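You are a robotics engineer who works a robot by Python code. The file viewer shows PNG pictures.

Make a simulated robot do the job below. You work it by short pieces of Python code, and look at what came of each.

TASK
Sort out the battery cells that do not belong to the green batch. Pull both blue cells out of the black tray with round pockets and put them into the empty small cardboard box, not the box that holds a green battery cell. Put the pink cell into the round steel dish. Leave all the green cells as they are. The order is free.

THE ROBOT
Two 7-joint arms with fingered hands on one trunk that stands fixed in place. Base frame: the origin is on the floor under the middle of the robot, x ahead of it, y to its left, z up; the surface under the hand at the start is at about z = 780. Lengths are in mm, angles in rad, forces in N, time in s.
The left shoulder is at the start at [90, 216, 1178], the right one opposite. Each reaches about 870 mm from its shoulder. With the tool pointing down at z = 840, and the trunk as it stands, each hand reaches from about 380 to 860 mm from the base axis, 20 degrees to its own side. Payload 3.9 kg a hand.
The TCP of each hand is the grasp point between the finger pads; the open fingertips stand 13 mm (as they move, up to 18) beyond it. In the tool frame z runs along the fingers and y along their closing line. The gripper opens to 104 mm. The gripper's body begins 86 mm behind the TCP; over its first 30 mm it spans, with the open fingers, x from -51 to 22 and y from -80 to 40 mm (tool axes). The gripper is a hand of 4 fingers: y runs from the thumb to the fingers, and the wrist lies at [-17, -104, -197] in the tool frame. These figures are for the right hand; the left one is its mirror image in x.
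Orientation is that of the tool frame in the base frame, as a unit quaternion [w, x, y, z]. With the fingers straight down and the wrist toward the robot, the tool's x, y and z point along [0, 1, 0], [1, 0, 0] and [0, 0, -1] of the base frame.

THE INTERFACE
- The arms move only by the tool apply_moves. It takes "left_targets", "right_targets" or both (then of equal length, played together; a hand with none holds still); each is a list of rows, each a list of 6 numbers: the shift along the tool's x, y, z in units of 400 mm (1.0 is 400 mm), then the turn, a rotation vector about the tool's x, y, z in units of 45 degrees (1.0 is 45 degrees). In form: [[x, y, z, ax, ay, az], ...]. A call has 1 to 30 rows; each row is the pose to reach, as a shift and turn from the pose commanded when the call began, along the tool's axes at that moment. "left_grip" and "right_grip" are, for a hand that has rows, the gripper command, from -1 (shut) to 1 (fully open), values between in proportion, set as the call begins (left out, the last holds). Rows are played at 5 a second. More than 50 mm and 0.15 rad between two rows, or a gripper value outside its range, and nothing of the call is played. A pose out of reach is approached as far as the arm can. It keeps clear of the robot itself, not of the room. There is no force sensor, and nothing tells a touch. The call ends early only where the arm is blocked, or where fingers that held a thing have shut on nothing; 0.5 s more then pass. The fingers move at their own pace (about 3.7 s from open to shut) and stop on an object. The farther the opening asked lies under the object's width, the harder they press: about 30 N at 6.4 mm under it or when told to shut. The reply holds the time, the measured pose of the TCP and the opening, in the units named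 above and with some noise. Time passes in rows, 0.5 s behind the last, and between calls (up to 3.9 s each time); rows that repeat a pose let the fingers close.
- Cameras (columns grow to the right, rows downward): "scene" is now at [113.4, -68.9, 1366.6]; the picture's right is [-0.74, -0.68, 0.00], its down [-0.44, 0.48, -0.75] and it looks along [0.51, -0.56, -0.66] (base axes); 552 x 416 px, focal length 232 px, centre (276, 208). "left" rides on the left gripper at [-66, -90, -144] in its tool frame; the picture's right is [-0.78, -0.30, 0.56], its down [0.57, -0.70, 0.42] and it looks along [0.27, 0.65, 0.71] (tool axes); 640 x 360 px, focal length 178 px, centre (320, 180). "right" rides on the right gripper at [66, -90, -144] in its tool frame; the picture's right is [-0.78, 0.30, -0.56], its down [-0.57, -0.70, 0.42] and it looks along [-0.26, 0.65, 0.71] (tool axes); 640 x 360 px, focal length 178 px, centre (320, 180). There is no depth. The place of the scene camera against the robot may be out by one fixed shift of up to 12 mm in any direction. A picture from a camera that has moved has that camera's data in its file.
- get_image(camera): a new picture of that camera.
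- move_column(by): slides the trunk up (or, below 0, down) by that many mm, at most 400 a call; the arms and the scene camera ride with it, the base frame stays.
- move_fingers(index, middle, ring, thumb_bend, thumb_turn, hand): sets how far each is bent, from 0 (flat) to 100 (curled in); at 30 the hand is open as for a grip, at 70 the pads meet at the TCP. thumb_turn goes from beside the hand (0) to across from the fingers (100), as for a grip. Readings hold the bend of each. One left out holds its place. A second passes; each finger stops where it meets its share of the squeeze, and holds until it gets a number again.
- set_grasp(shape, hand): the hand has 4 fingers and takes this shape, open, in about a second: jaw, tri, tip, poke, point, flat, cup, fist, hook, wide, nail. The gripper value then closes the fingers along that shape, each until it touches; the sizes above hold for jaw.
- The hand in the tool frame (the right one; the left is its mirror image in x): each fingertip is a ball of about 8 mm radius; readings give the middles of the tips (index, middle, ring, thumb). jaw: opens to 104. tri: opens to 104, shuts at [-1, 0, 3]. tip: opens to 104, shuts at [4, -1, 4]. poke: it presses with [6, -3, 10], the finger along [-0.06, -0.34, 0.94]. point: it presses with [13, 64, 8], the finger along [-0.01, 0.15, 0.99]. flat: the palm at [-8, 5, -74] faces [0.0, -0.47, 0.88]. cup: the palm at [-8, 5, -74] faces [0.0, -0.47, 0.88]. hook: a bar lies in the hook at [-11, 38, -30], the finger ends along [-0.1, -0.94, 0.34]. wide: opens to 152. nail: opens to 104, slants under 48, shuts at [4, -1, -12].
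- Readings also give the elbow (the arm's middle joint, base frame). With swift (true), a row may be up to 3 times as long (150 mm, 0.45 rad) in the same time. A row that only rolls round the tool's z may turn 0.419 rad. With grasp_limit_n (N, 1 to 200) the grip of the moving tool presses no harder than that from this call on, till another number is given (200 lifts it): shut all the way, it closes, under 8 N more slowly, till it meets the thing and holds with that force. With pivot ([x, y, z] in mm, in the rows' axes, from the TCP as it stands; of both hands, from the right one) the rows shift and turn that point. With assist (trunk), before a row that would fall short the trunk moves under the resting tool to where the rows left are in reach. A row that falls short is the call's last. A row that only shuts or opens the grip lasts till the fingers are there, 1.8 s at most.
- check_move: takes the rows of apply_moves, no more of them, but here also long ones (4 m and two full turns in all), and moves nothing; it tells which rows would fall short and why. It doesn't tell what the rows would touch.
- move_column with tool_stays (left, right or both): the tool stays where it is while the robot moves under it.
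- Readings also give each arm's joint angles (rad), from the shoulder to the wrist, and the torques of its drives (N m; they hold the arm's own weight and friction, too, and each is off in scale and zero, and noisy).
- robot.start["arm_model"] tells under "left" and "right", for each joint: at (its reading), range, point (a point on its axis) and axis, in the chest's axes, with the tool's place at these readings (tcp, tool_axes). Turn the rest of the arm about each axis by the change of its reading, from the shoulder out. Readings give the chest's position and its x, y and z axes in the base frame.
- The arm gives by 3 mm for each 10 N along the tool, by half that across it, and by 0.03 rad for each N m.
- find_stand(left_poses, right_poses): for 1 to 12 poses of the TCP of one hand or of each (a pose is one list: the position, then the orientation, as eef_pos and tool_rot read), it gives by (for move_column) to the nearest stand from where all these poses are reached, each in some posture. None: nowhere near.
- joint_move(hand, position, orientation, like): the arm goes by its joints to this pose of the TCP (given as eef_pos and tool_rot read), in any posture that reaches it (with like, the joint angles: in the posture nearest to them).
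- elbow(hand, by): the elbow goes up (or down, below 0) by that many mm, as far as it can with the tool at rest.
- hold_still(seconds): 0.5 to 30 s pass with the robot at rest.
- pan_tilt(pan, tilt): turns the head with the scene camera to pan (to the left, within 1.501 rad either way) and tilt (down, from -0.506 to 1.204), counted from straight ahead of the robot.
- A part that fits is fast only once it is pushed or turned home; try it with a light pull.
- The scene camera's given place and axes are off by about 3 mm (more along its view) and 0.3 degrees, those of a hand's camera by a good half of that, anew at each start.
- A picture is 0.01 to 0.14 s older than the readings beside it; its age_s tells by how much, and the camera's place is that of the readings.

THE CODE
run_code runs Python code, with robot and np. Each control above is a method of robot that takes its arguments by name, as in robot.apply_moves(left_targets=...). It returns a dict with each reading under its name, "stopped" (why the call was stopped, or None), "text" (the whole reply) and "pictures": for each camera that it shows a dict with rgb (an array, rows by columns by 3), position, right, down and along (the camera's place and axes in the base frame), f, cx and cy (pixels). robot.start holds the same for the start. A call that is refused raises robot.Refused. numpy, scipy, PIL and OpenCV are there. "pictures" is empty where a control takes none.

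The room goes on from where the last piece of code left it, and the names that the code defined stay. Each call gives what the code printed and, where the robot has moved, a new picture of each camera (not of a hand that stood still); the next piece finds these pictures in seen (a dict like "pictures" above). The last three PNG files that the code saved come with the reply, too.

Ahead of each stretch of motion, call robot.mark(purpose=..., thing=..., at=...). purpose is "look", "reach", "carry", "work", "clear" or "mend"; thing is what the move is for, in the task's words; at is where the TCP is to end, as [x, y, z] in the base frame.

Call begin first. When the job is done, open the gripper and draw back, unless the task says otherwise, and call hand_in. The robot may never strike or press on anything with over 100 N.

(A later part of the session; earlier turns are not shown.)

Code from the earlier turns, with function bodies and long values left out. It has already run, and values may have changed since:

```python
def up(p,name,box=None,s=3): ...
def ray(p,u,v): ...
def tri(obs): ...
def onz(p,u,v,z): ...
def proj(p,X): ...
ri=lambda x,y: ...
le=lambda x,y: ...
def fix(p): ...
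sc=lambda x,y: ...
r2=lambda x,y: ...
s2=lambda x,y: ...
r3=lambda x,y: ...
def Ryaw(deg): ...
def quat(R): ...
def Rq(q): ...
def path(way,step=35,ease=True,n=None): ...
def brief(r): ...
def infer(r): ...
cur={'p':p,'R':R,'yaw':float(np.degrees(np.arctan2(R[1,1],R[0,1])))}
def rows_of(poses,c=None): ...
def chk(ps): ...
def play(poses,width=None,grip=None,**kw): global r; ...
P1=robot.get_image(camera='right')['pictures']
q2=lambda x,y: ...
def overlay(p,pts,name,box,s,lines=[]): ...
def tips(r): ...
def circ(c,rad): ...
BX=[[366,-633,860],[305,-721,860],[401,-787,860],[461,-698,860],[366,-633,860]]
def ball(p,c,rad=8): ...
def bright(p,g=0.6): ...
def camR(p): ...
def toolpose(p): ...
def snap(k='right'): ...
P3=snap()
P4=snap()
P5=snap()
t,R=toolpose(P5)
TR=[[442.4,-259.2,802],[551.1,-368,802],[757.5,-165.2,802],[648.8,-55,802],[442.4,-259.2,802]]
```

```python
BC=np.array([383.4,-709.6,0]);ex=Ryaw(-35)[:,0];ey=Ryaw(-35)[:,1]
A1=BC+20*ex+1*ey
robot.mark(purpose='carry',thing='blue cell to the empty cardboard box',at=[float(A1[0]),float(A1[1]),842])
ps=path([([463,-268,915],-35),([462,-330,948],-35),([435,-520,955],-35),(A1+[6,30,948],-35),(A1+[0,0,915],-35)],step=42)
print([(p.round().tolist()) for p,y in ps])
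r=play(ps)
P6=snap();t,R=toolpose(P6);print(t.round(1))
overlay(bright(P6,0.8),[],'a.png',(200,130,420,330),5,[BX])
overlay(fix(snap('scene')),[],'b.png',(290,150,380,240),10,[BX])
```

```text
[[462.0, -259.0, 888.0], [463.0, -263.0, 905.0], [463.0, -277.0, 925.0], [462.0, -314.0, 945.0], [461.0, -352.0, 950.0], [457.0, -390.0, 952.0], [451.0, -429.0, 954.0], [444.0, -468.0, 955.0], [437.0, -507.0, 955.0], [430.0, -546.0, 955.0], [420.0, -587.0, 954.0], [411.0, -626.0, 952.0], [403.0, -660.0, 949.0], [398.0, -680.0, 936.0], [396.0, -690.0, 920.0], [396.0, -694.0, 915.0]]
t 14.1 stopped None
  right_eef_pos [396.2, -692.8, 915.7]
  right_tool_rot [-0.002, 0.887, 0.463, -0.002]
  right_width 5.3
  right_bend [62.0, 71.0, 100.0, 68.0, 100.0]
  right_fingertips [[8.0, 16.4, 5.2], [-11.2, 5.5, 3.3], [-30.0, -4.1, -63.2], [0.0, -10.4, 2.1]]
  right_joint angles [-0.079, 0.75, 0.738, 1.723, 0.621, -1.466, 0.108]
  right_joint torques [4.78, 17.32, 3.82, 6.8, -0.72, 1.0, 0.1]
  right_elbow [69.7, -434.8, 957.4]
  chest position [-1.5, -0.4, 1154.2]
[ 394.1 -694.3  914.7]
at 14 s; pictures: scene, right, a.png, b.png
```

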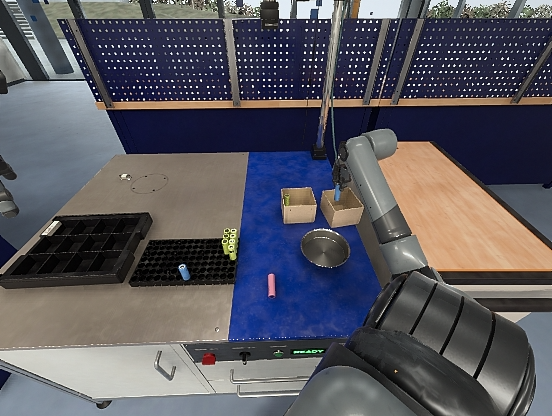

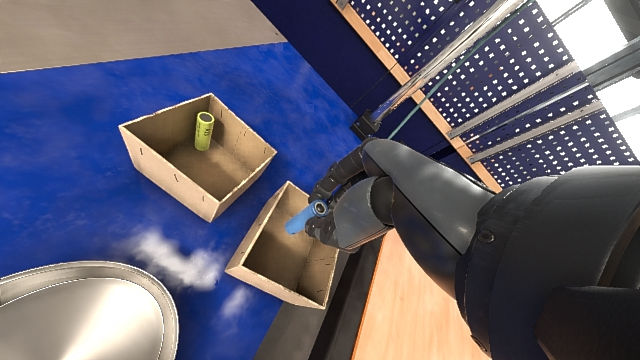

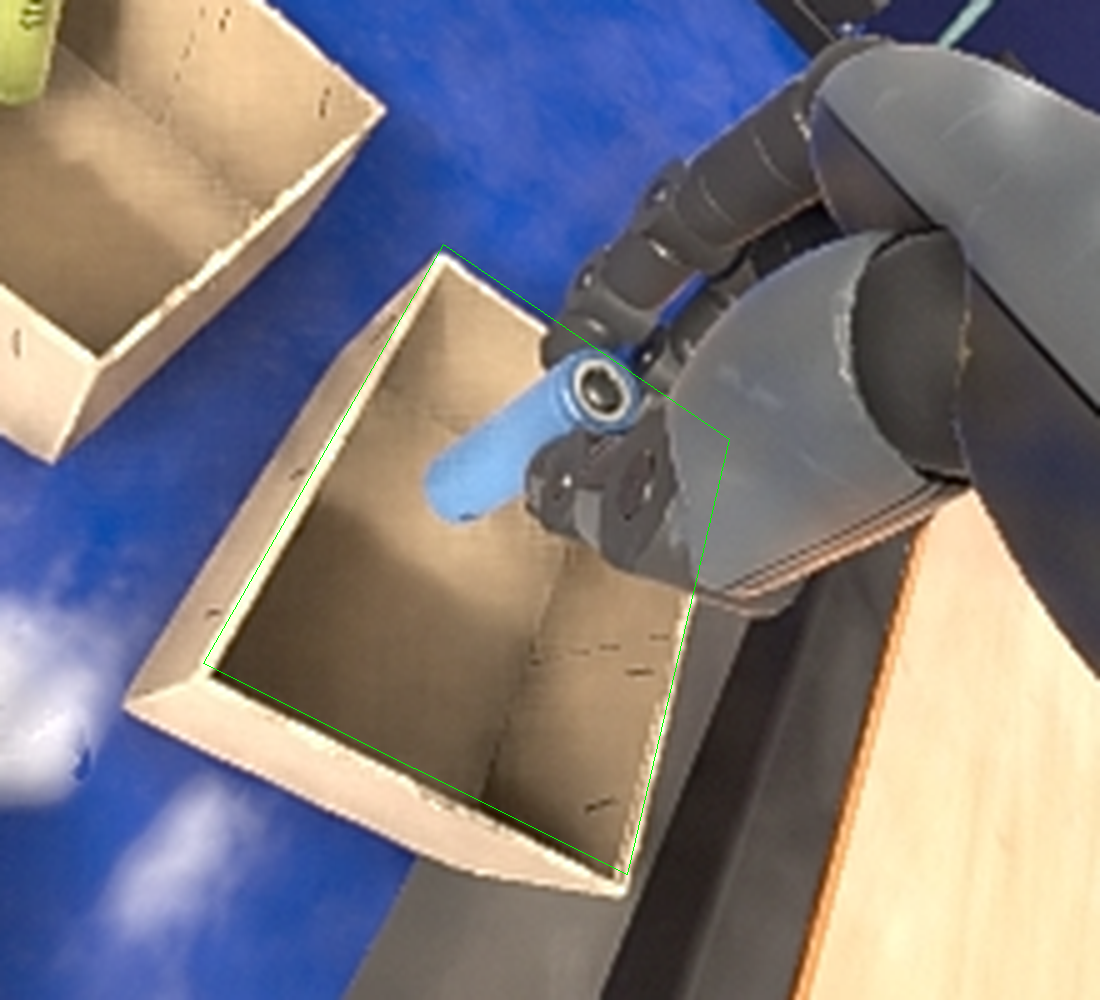

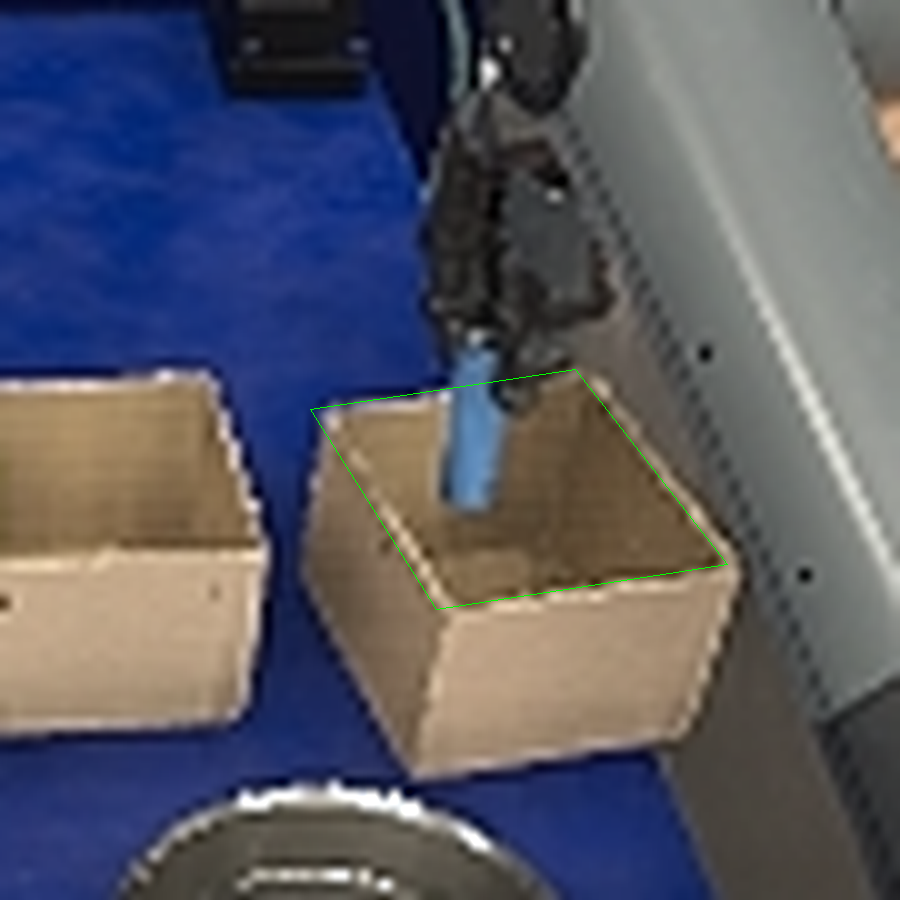

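```python
q6=lambda x,y:(P6,200+x/5,130+y/5)
q1=lambda x,y:(P1['right'],250+x/7,240+y/7)
print('rim near',tri([r2(362,735),q1(840,364),q6(204,673)]))
print('rim right',tri([r2(560,1141),q1(1068,655),q6(625,895)]))
print('rim left far',tri([r2(582,497),q1(955,75),q6(441,251)]))
print('bottom near',tri([r2(212,730),q1(660,357),q6(123,707)]))
print('dish centre',tri([ri(611,1025),q1(344,506),sc(1018,462)]))
S6=fix(snap('scene'))
t,R=toolpose(P6)
for nm,a,b in (('top',q6(601,386),(S6,290+47.8-1.1,150+34.5)),('bot',q6(458,488),(S6,290+47-1.1,150+49.7))):
    X,e=tri([a,b]);print(nm,X,e,(R.T@(X-t)).round(1))
for z in (-11.3,):print(R.T@(onz(*q6(601,386),t[2]-z)-t),R.T@(onz(*q6(458,488),t[2]-z-65)-t))
print('green in box1 top',tri([(P6,205.5,117),s2(272-11,253-3)]))
```

```text
rim near (array([ 365.6, -632.4,  861.3]), [0.9, 0.5, 1.5])
rim right (array([ 304.2, -714.5,  866.4]), [0.9, 0.5, 0.9])
rim left far (array([ 459.9, -697.1,  860.4]), [0.6, 0.5, 1.1])
bottom near (array([ 364.6, -631.1,  783.8]), [1.3, 1.7, 2.2])
dish centre (array([ 318.5, -515.7,  789.6]), [1.6, 0.4, 1.9])
top [ 402.9 -696.9  917.4] [1.4, 1.4] [ 2.9  8.7 -2.8]
bot [ 394.8 -694.3  856.4] [0.4, 0.4] [ 0.6  0.8 58.3]
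[  5.56818059   2.19640108 -11.34658   ] [ 2.4739724  -1.1365914  53.66578498]
green in box1 top (array([ 545.7, -598.6,  851.5]), [1.5, 1.5])
at 14 s; pictures: none, as the robot has not moved
```

```python
BC=np.array([382,-707.5,0])
BX=[[365.6,-632.4,862],[304,-718,862],[399,-783,862],[460,-697,862],[365.6,-632.4,862]]
A1=cur['p']*[1,1,0]+4*ex
robot.mark(purpose='carry',thing='blue cell to the empty cardboard box',at=[float(A1[0]),float(A1[1]),841])
r=play([(A1+[0,0,z],-35) for z in (906,888,870,856,847,843,841)])
P7=snap();t,R=toolpose(P7);print(t.round(1),R.T@(t-BC))
overlay(bright(P7,0.8),[],'a.png',(200,110,440,350),5,[BX])
overlay(fix(snap('scene')),[],'b.png',(290,150,380,240),10,[])
```

```text
t 15.7 stopped None
  right_eef_pos [398.5, -691.1, 841.2]
  right_tool_rot [-0.002, 0.887, 0.463, -0.002]
  right_width 5.4
  right_bend [62.0, 71.0, 100.0, 68.0, 100.0]
  right_fingertips [[8.0, 16.4, 5.2], [-11.2, 5.5, 3.3], [-30.0, -4.1, -63.2], [0.0, -10.4, 2.1]]
  right_joint angles [-0.11, 0.653, 0.675, 1.658, 0.562, -1.302, 0.079]
  right_joint torques [5.15, 16.37, 3.56, 7.02, -0.69, 0.87, 0.06]
  right_elbow [60.3, -412.6, 934.9]
  chest position [-1.5, -0.4, 1154.2]
[ 397.9 -692.6  841.6] [  17.29921339    2.75554549 -841.49645131]
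at 16 s; pictures: scene, right, a.png, b.png
```

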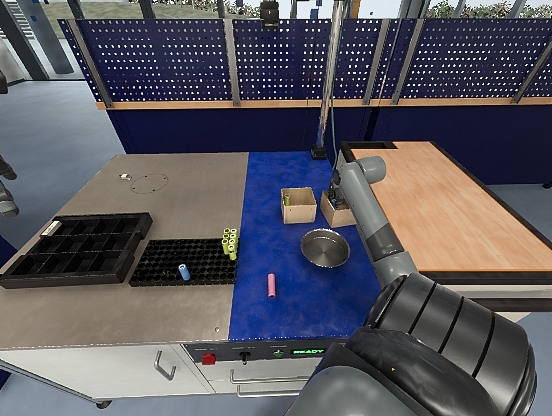

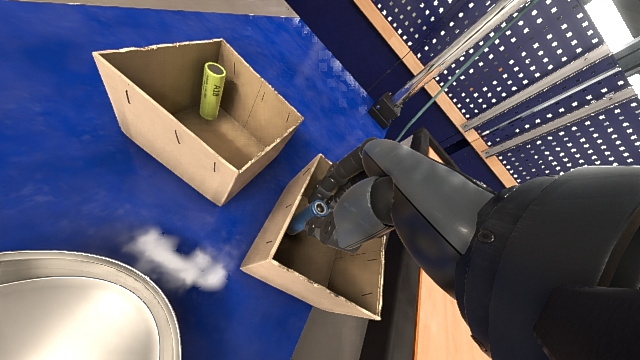

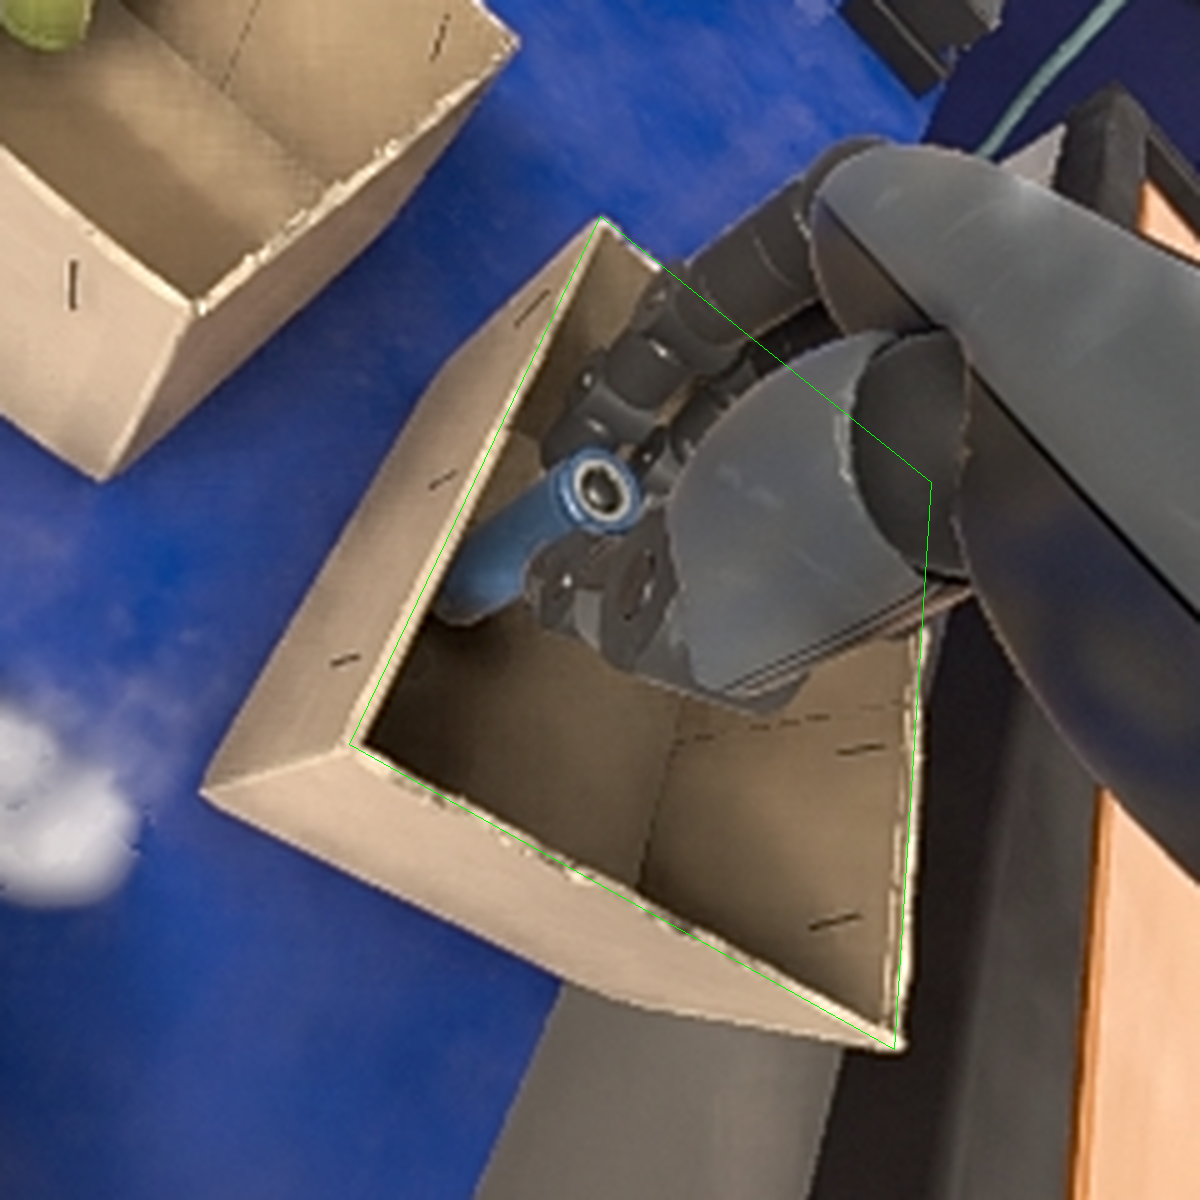

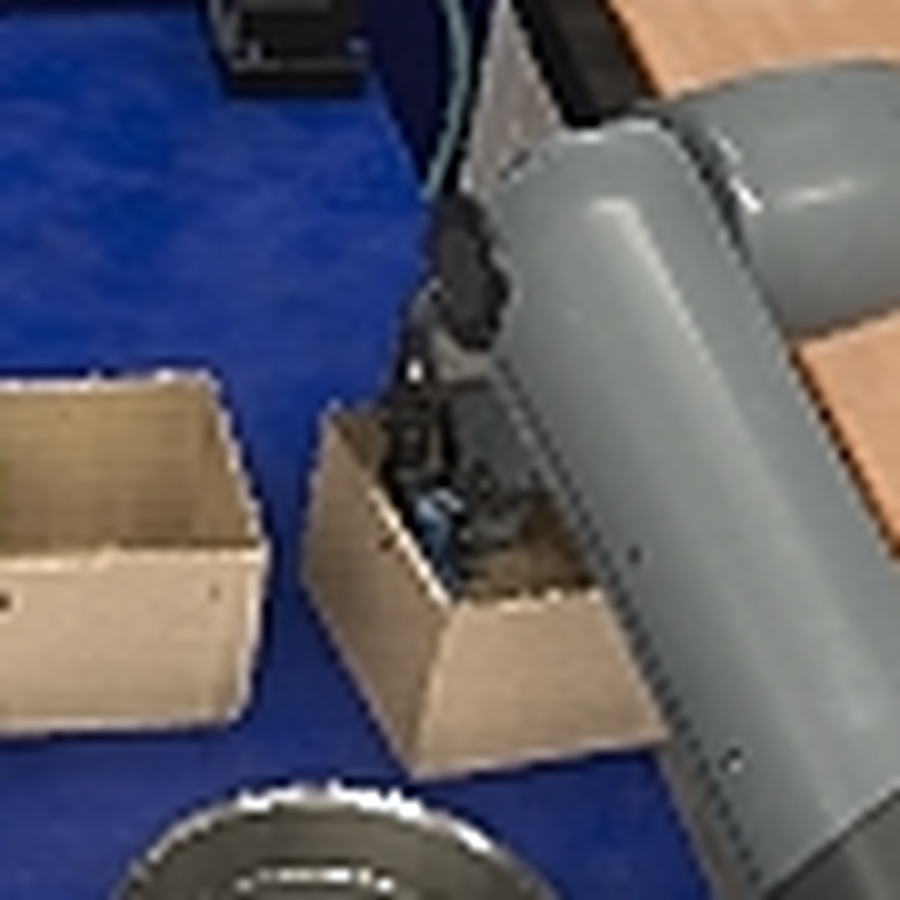

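```python
q7=lambda x,y:(P7,200+x/5,110+y/5)
print('seam',tri([q6(530,662),q7(678,742),r2(472,912)]))
print('bottom near',tri([r2(212,730),q1(660,357),q6(123,707),q7(200,793)]))
print('box1 bottom',tri([q6(52,463),q7(103,483),s2(540-11,520-3)]))
print('green top',tri([(P6,205.5,117),(P7,215,68.5),s2(272-11,253-3)]))
print('mat edge/box',tri([q6(415,857),q7(562,985),r2(338,1030),q1(820,573)]))
```

```text
seam (array([ 352.2, -748.9,  783.6]), [1.6, 1.7, 2.1])
bottom near (array([ 364.6, -631.3,  783.6]), [1.3, 1.7, 2.2, 0.1])
box1 bottom (array([ 427. , -614. ,  782.8]), [1.3, 0.8, 0.6])
green top (array([ 545.7, -598.5,  851.4]), [1.4, 0.3, 1.6])
mat edge/box (array([ 310.6, -704.8,  781.2]), [1.9, 0.8, 0.3, 1.7])
at 16 s; pictures: none, as the robot has not moved
```

```python
robot.mark(purpose='clear',thing='blue cell in the empty cardboard box',at=[float(A1[0]),float(A1[1]),839.3])
r=play([(A1+[0,0,839.3],-35)]*4,width=32)
P8=snap();t,R=toolpose(P8);print(t.round(1))
overlay(bright(P8,0.7),[],'a.png',(200,110,440,350),5,[BX])
```

```text
t 16.9 stopped None
  right_eef_pos [398.8, -690.4, 838.8]
  right_tool_rot [-0.002, 0.887, 0.463, -0.002]
  right_width 30.8
  right_bend [56.0, 59.0, 98.0, 60.0, 100.0]
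  right_fingertips [[8.9, 25.7, 3.2], [-10.6, 23.0, 4.0], [-30.2, -6.3, -58.9], [-0.1, -23.7, 3.3]]
  right_joint angles [-0.112, 0.649, 0.674, 1.656, 0.56, -1.299, 0.079]
  right_joint torques [4.6, 16.41, 3.69, 7.5, -0.68, 1.04, 0.06]
  right_elbow [59.5, -412.0, 933.2]
  chest position [-1.6, -0.3, 1154.2]
[ 397.5 -691.6  840.5]
at 17 s; pictures: scene, right, a.png
```

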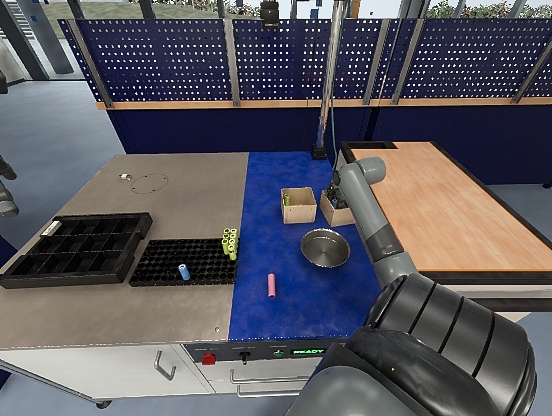

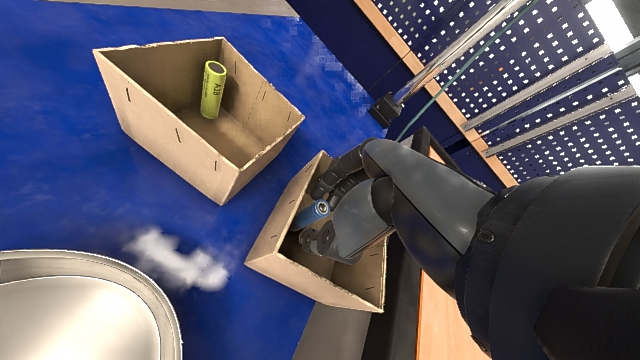

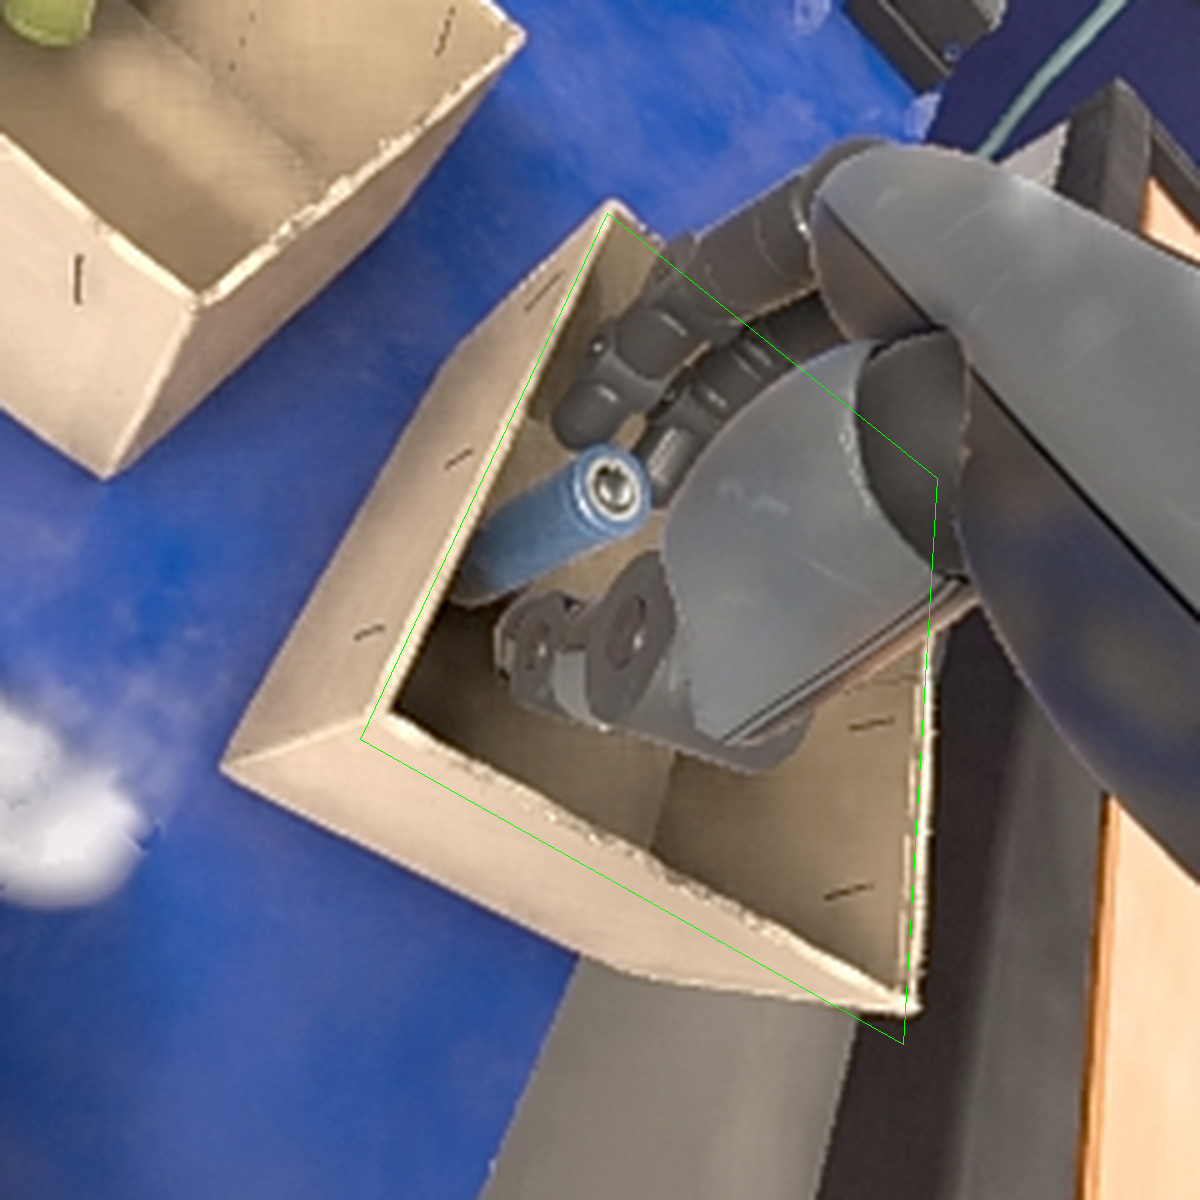

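```python
q8=lambda x,y:(P8,200+x/5,110+y/5)
for a,b in (((350,742),(383,706)),((905,1050),(922,1012)),((602,213),(613,197))):
    print(onz(*q7(*a),862),onz(*q8(*b),862))
print('cell',onz(*q8(614,487),851.4))
B1=np.array([546.4,-173.4,0])
robot.mark(purpose='reach',thing='second blue cell',at=[547.4,-172.4,841])
ps=path([(A1-1*ey+[0,0,862],-35),(A1-1*ey+[0,0,888],-35),([412,-650,922],-33),([475,-430,930],-25),([538,-210,915],-16),(B1+[1,1,880],-15)],step=44)
print([(p.round().tolist()) for p,y in ps]);print(chk(ps+[(B1+[1,1,840],-15)]))
r=play(ps)
P9=snap();L9=snap('left');t,R=toolpose(P9);print(t.round(1),R.T@(B1+[0,0,851.7]-t))
overlay(bright(P9,0.8),[],'a.png',(250,140,400,290),7,[circ(B1+[0,0,851.7],9),circ(B1+[0,0,802],9)])
up(bright(L9,0.7),'b.png',(400,120,640,360),4)
overlay(fix(snap('scene')),[],'c.png',(270,170,380,280),8,[])
```

```text
[ 365.9 -632.5  862. ] [ 369.3 -636.   862. ]
[ 303.2 -720.3  862. ] [ 306.5 -724.5  862. ]
[ 461.  -697.5  862. ] [ 464.7 -699.8  862. ]
cell [ 402.4 -691.7  851.4]
[[398.0, -690.0, 844.0], [397.0, -690.0, 859.0], [397.0, -690.0, 884.0], [404.0, -673.0, 912.0], [417.0, -636.0, 923.0], [428.0, -598.0, 926.0], [440.0, -559.0, 928.0], [451.0, -517.0, 929.0], [462.0, -475.0, 930.0], [474.0, -434.0, 930.0], [485.0, -394.0, 930.0], [498.0, -352.0, 928.0], [510.0, -311.0, 926.0], [521.0, -270.0, 923.0], [532.0, -233.0, 919.0], [540.0, -204.0, 913.0], [544.0, -186.0, 897.0], [547.0, -176.0, 884.0], [547.0, -172.0, 880.0]]
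every row is in reach
t 21.3 stopped None
  right_eef_pos [546.3, -172.3, 879.9]
  right_tool_rot [-0.001, 0.795, 0.607, -0.001]
  right_width 32.2
  right_bend [58.0, 58.0, 95.0, 57.0, 100.0]
  right_fingertips [[8.9, 24.6, 3.7], [-10.4, 23.6, 4.0], [-29.9, -7.0, -53.8], [-0.1, -23.7, 3.3]]
  right_joint angles [0.297, 0.41, -0.466, 2.084, 0.028, -1.707, 0.866]
  right_joint torques [10.14, 1.48, 2.95, 7.07, -1.04, 0.79, 0.09]
  right_elbow [187.8, -320.8, 901.1]
  chest position [-1.6, -0.3, 1154.2]
[ 545.5 -172.6  880.4] [-0.50163191  1.14100967 28.6642695 ]
at 21 s; pictures: scene, right, a.png, b.png, c.png
```

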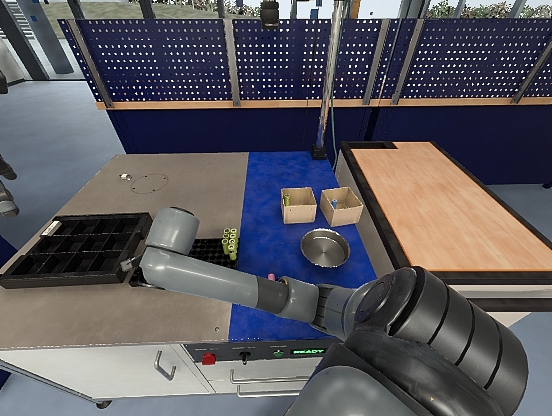

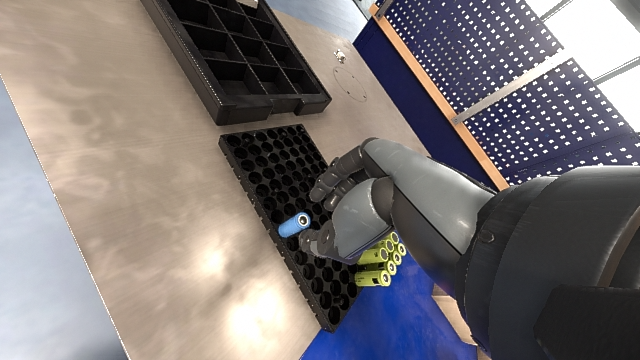

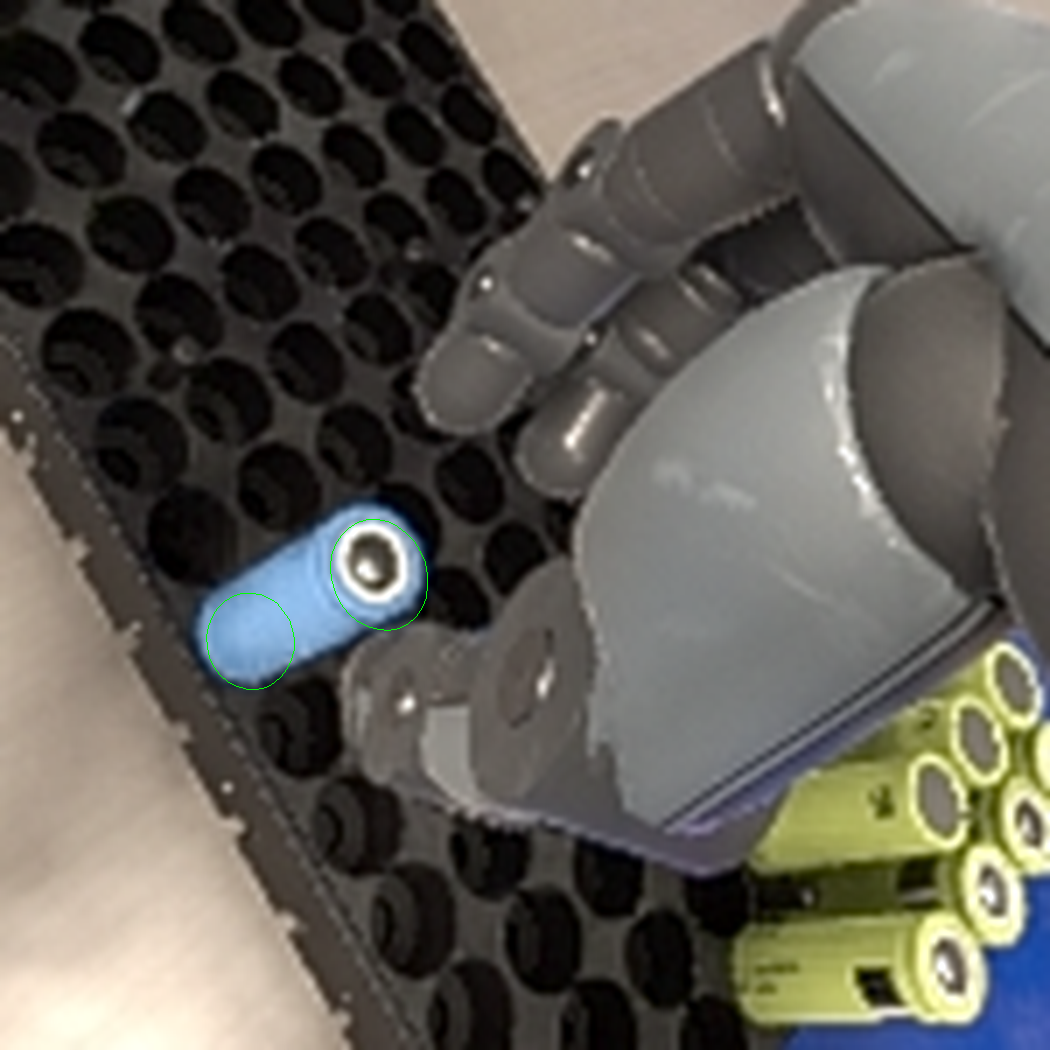

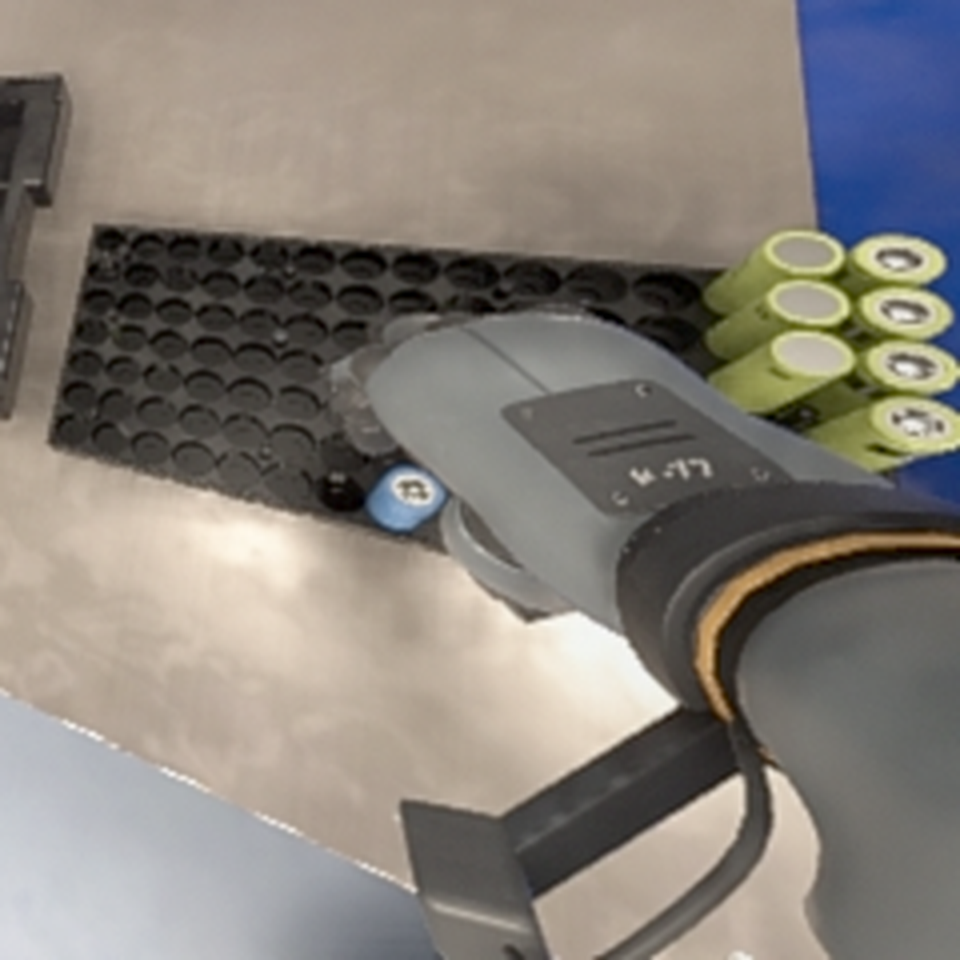

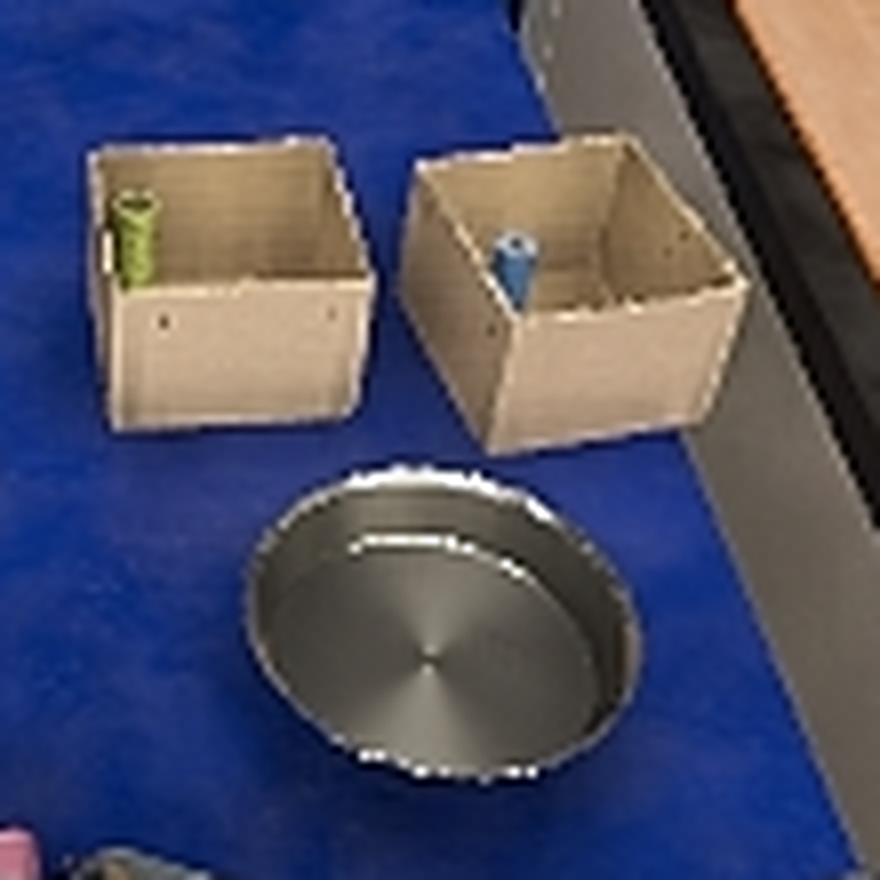

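```python
q9=lambda x,y:(P9,250+x/7,140+y/7)
X,e=tri([ri(278,203),le(517,512),q2(301,331),q9(373,563)]);print(X,e,onz(*q9(373,563),852))
G1=np.array([547.9,-170.7,0])
robot.mark(purpose='reach',thing='second blue cell',at=[547.9,-170.7,841])
r=play([(G1+[0,0,z],-15) for z in (872,858,846,841)])
P10=snap();t,R=toolpose(P10);print(t.round(1),R.T@(X-t))
overlay(bright(P10,0.8),[],'a.png',(250,140,400,290),7,[circ(X,9)])
```

```text
[ 547.2 -173.   851. ] [0.5, 1.0, 0.7, 1.3] [ 547.7 -171.7  852. ]
t 22.4 stopped None
  right_eef_pos [548.7, -171.6, 841.5]
  right_tool_rot [-0.002, 0.794, 0.607, 0.0]
  right_width 32.2
  right_bend [58.0, 58.0, 95.0, 57.0, 100.0]
  right_fingertips [[8.9, 24.6, 3.7], [-10.4, 23.6, 4.0], [-29.9, -7.0, -53.8], [-0.1, -23.7, 3.3]]
  right_joint angles [0.239, 0.41, -0.497, 2.026, -0.01, -1.597, 0.888]
  right_joint torques [10.32, 1.54, 3.09, 7.23, -1.0, 0.72, 0.03]
  right_elbow [171.9, -321.2, 895.1]
  chest position [-1.5, -0.2, 1154.2]
[ 546.6 -171.9  841.6] [-0.8588964   0.87339416 -9.35759451]
at 22 s; pictures: scene, right, a.png
```

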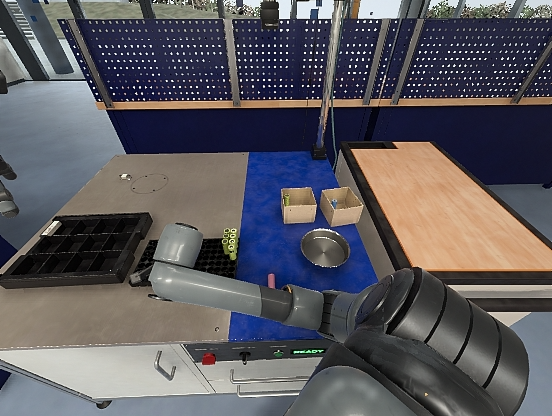

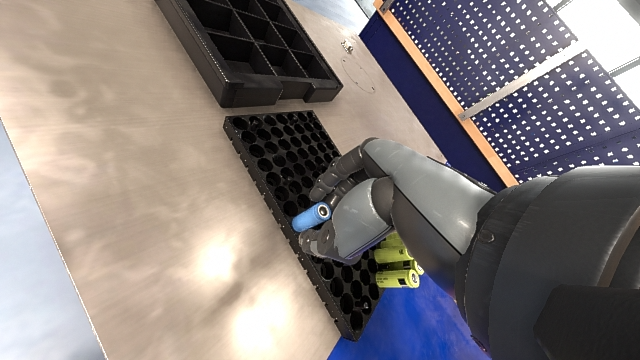

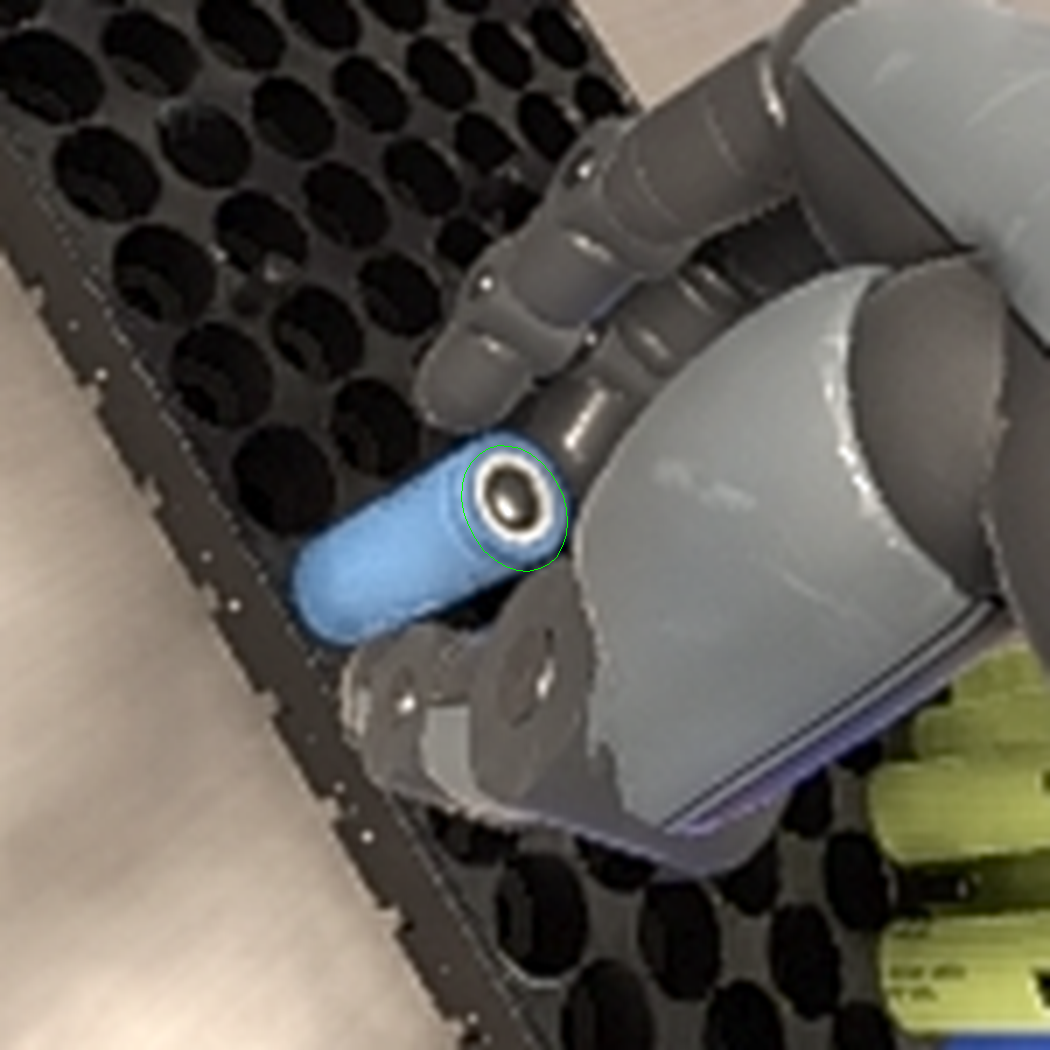

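```python
r=play([(G1+[0,0,841],-15)]*4,grip=-1,grasp_limit_n=15)
robot.mark(purpose='work',thing='second blue cell',at=[547.9,-170.7,880])
r=play([(G1+[0,0,z],-15) for z in (844,850,857,866,875,880)])
P11=snap();t,R=toolpose(P11);print(t.round(1))
overlay(bright(P11,0.8),[],'a.png',(250,140,400,290),7,[TR])
```

```text
t 24.9 stopped None
  right_eef_pos [548.9, -171.6, 841.7]
  right_tool_rot [-0.002, 0.794, 0.607, 0.0]
  right_width 12.6
  right_bend [67.0, 70.0, 100.0, 63.0, 100.0]
  right_fingertips [[8.5, 12.2, 4.5], [-11.3, 8.9, 2.7], [-30.0, -6.5, -61.8], [0.2, -16.4, 1.4]]
  right_joint angles [0.239, 0.41, -0.497, 2.026, -0.01, -1.599, 0.888]
  right_joint torques [10.32, 1.76, 3.01, 7.25, -1.09, 0.62, 0.03]
  right_elbow [171.9, -321.2, 895.1]
  chest position [-1.4, -0.3, 1154.2]
t 26.5 stopped None
  right_eef_pos [548.1, -171.1, 881.5]
  right_tool_rot [-0.002, 0.794, 0.607, 0.0]
  right_width 12.6
  right_bend [67.0, 70.0, 100.0, 63.0, 100.0]
  right_fingertips [[8.5, 12.2, 4.5], [-11.3, 8.9, 2.7], [-29.9, -4.9, -63.8], [0.2, -16.4, 1.4]]
  right_joint angles [0.302, 0.414, -0.469, 2.079, 0.031, -1.703, 0.873]
  right_joint torques [11.0, 2.08, 3.12, 6.8, -0.98, 0.67, 0.01]
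  right_elbow [186.7, -319.0, 904.4]
  chest position [-1.5, -0.3, 1154.6]
[ 546.1 -170.6  879.7]
at 27 s; pictures: scene, right, a.png
```

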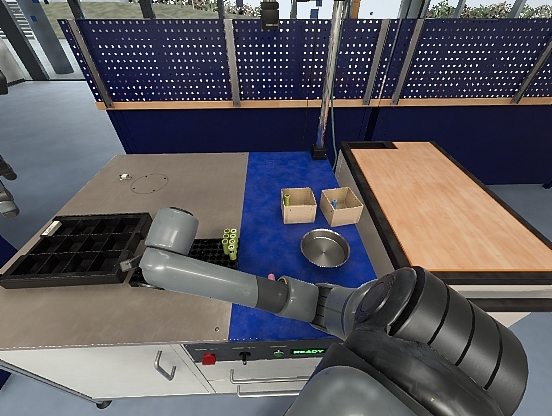

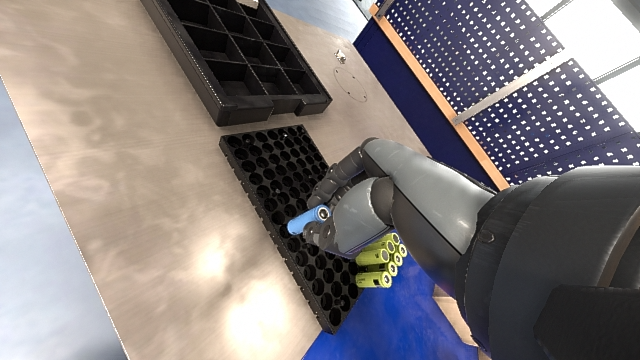

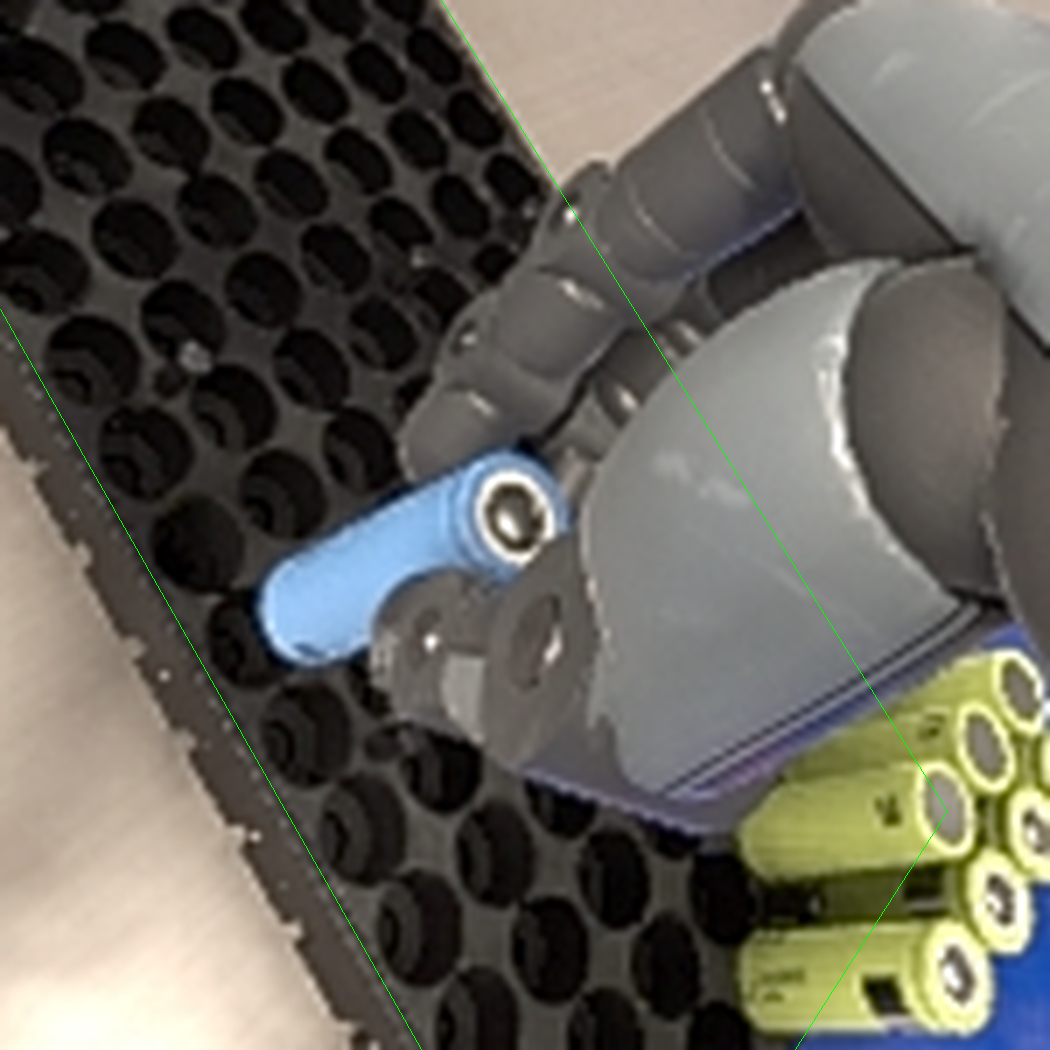

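```python
BC=np.array([385.6,-712.1,0])
BX=[[369.3,-636,862],[306.5,-724.5,862],[401.9,-788.3,862],[464.7,-699.8,862],[369.3,-636,862]]
A2=BC-4*ex-4*ey+[0.5,1.5,0]
robot.mark(purpose='carry',thing='second blue cell to the cardboard box',at=[float(A2[0]),float(A2[1]),840])
ps=path([([546,-181,914],-15.5),([530,-240,948],-18),([462,-460,955],-27),(A2+[10,30,950],-35),(A2+[0,0,917],-35)],step=44)
print([(p.round().tolist()) for p,y in ps])
r=play(ps)
P12=snap();t,R=toolpose(P12);print(t.round(1),(t-BC)@ex,(t-BC)@ey)
overlay(bright(P12,0.8),[],'a.png',(200,130,420,330),5,[BX,circ([402.4,-691.7,851.4],9)])
S12=fix(snap('scene'));overlay(bright(S12,0.6),tips(r),'b.png',(290,150,380,240),10,[])
```

```text
[[548.0, -171.0, 885.0], [547.0, -175.0, 901.0], [545.0, -186.0, 920.0], [537.0, -215.0, 941.0], [526.0, -254.0, 949.0], [515.0, -292.0, 951.0], [503.0, -332.0, 953.0], [490.0, -372.0, 954.0], [477.0, -412.0, 955.0], [464.0, -452.0, 955.0], [452.0, -493.0, 955.0], [438.0, -535.0, 955.0], [425.0, -577.0, 954.0], [412.0, -617.0, 953.0], [399.0, -655.0, 952.0], [390.0, -682.0, 950.0], [385.0, -699.0, 935.0], [382.0, -709.0, 921.0], [381.0, -712.0, 917.0]]
t 30.7 stopped None
  right_eef_pos [378.9, -711.3, 917.1]
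  right_tool_rot [-0.002, 0.886, 0.463, -0.001]
  right_width 11.0
  right_bend [67.0, 69.0, 100.0, 64.0, 100.0]
  right_fingertips [[8.5, 12.2, 4.5], [-11.3, 8.9, 2.7], [-30.1, -4.2, -65.3], [0.2, -16.4, 1.4]]
  right_joint angles [-0.054, 0.738, 0.806, 1.684, 0.62, -1.489, 0.021]
  right_joint torques [5.39, 19.06, 3.29, 6.74, -0.66, 1.09, 0.06]
  right_elbow [75.6, -433.5, 952.8]
  chest position [-1.5, -0.4, 1154.3]
[ 377.6 -712.5  918.9] -4.922476244507176 -6.298441213231816
at 31 s; pictures: scene, right, a.png, b.png
```

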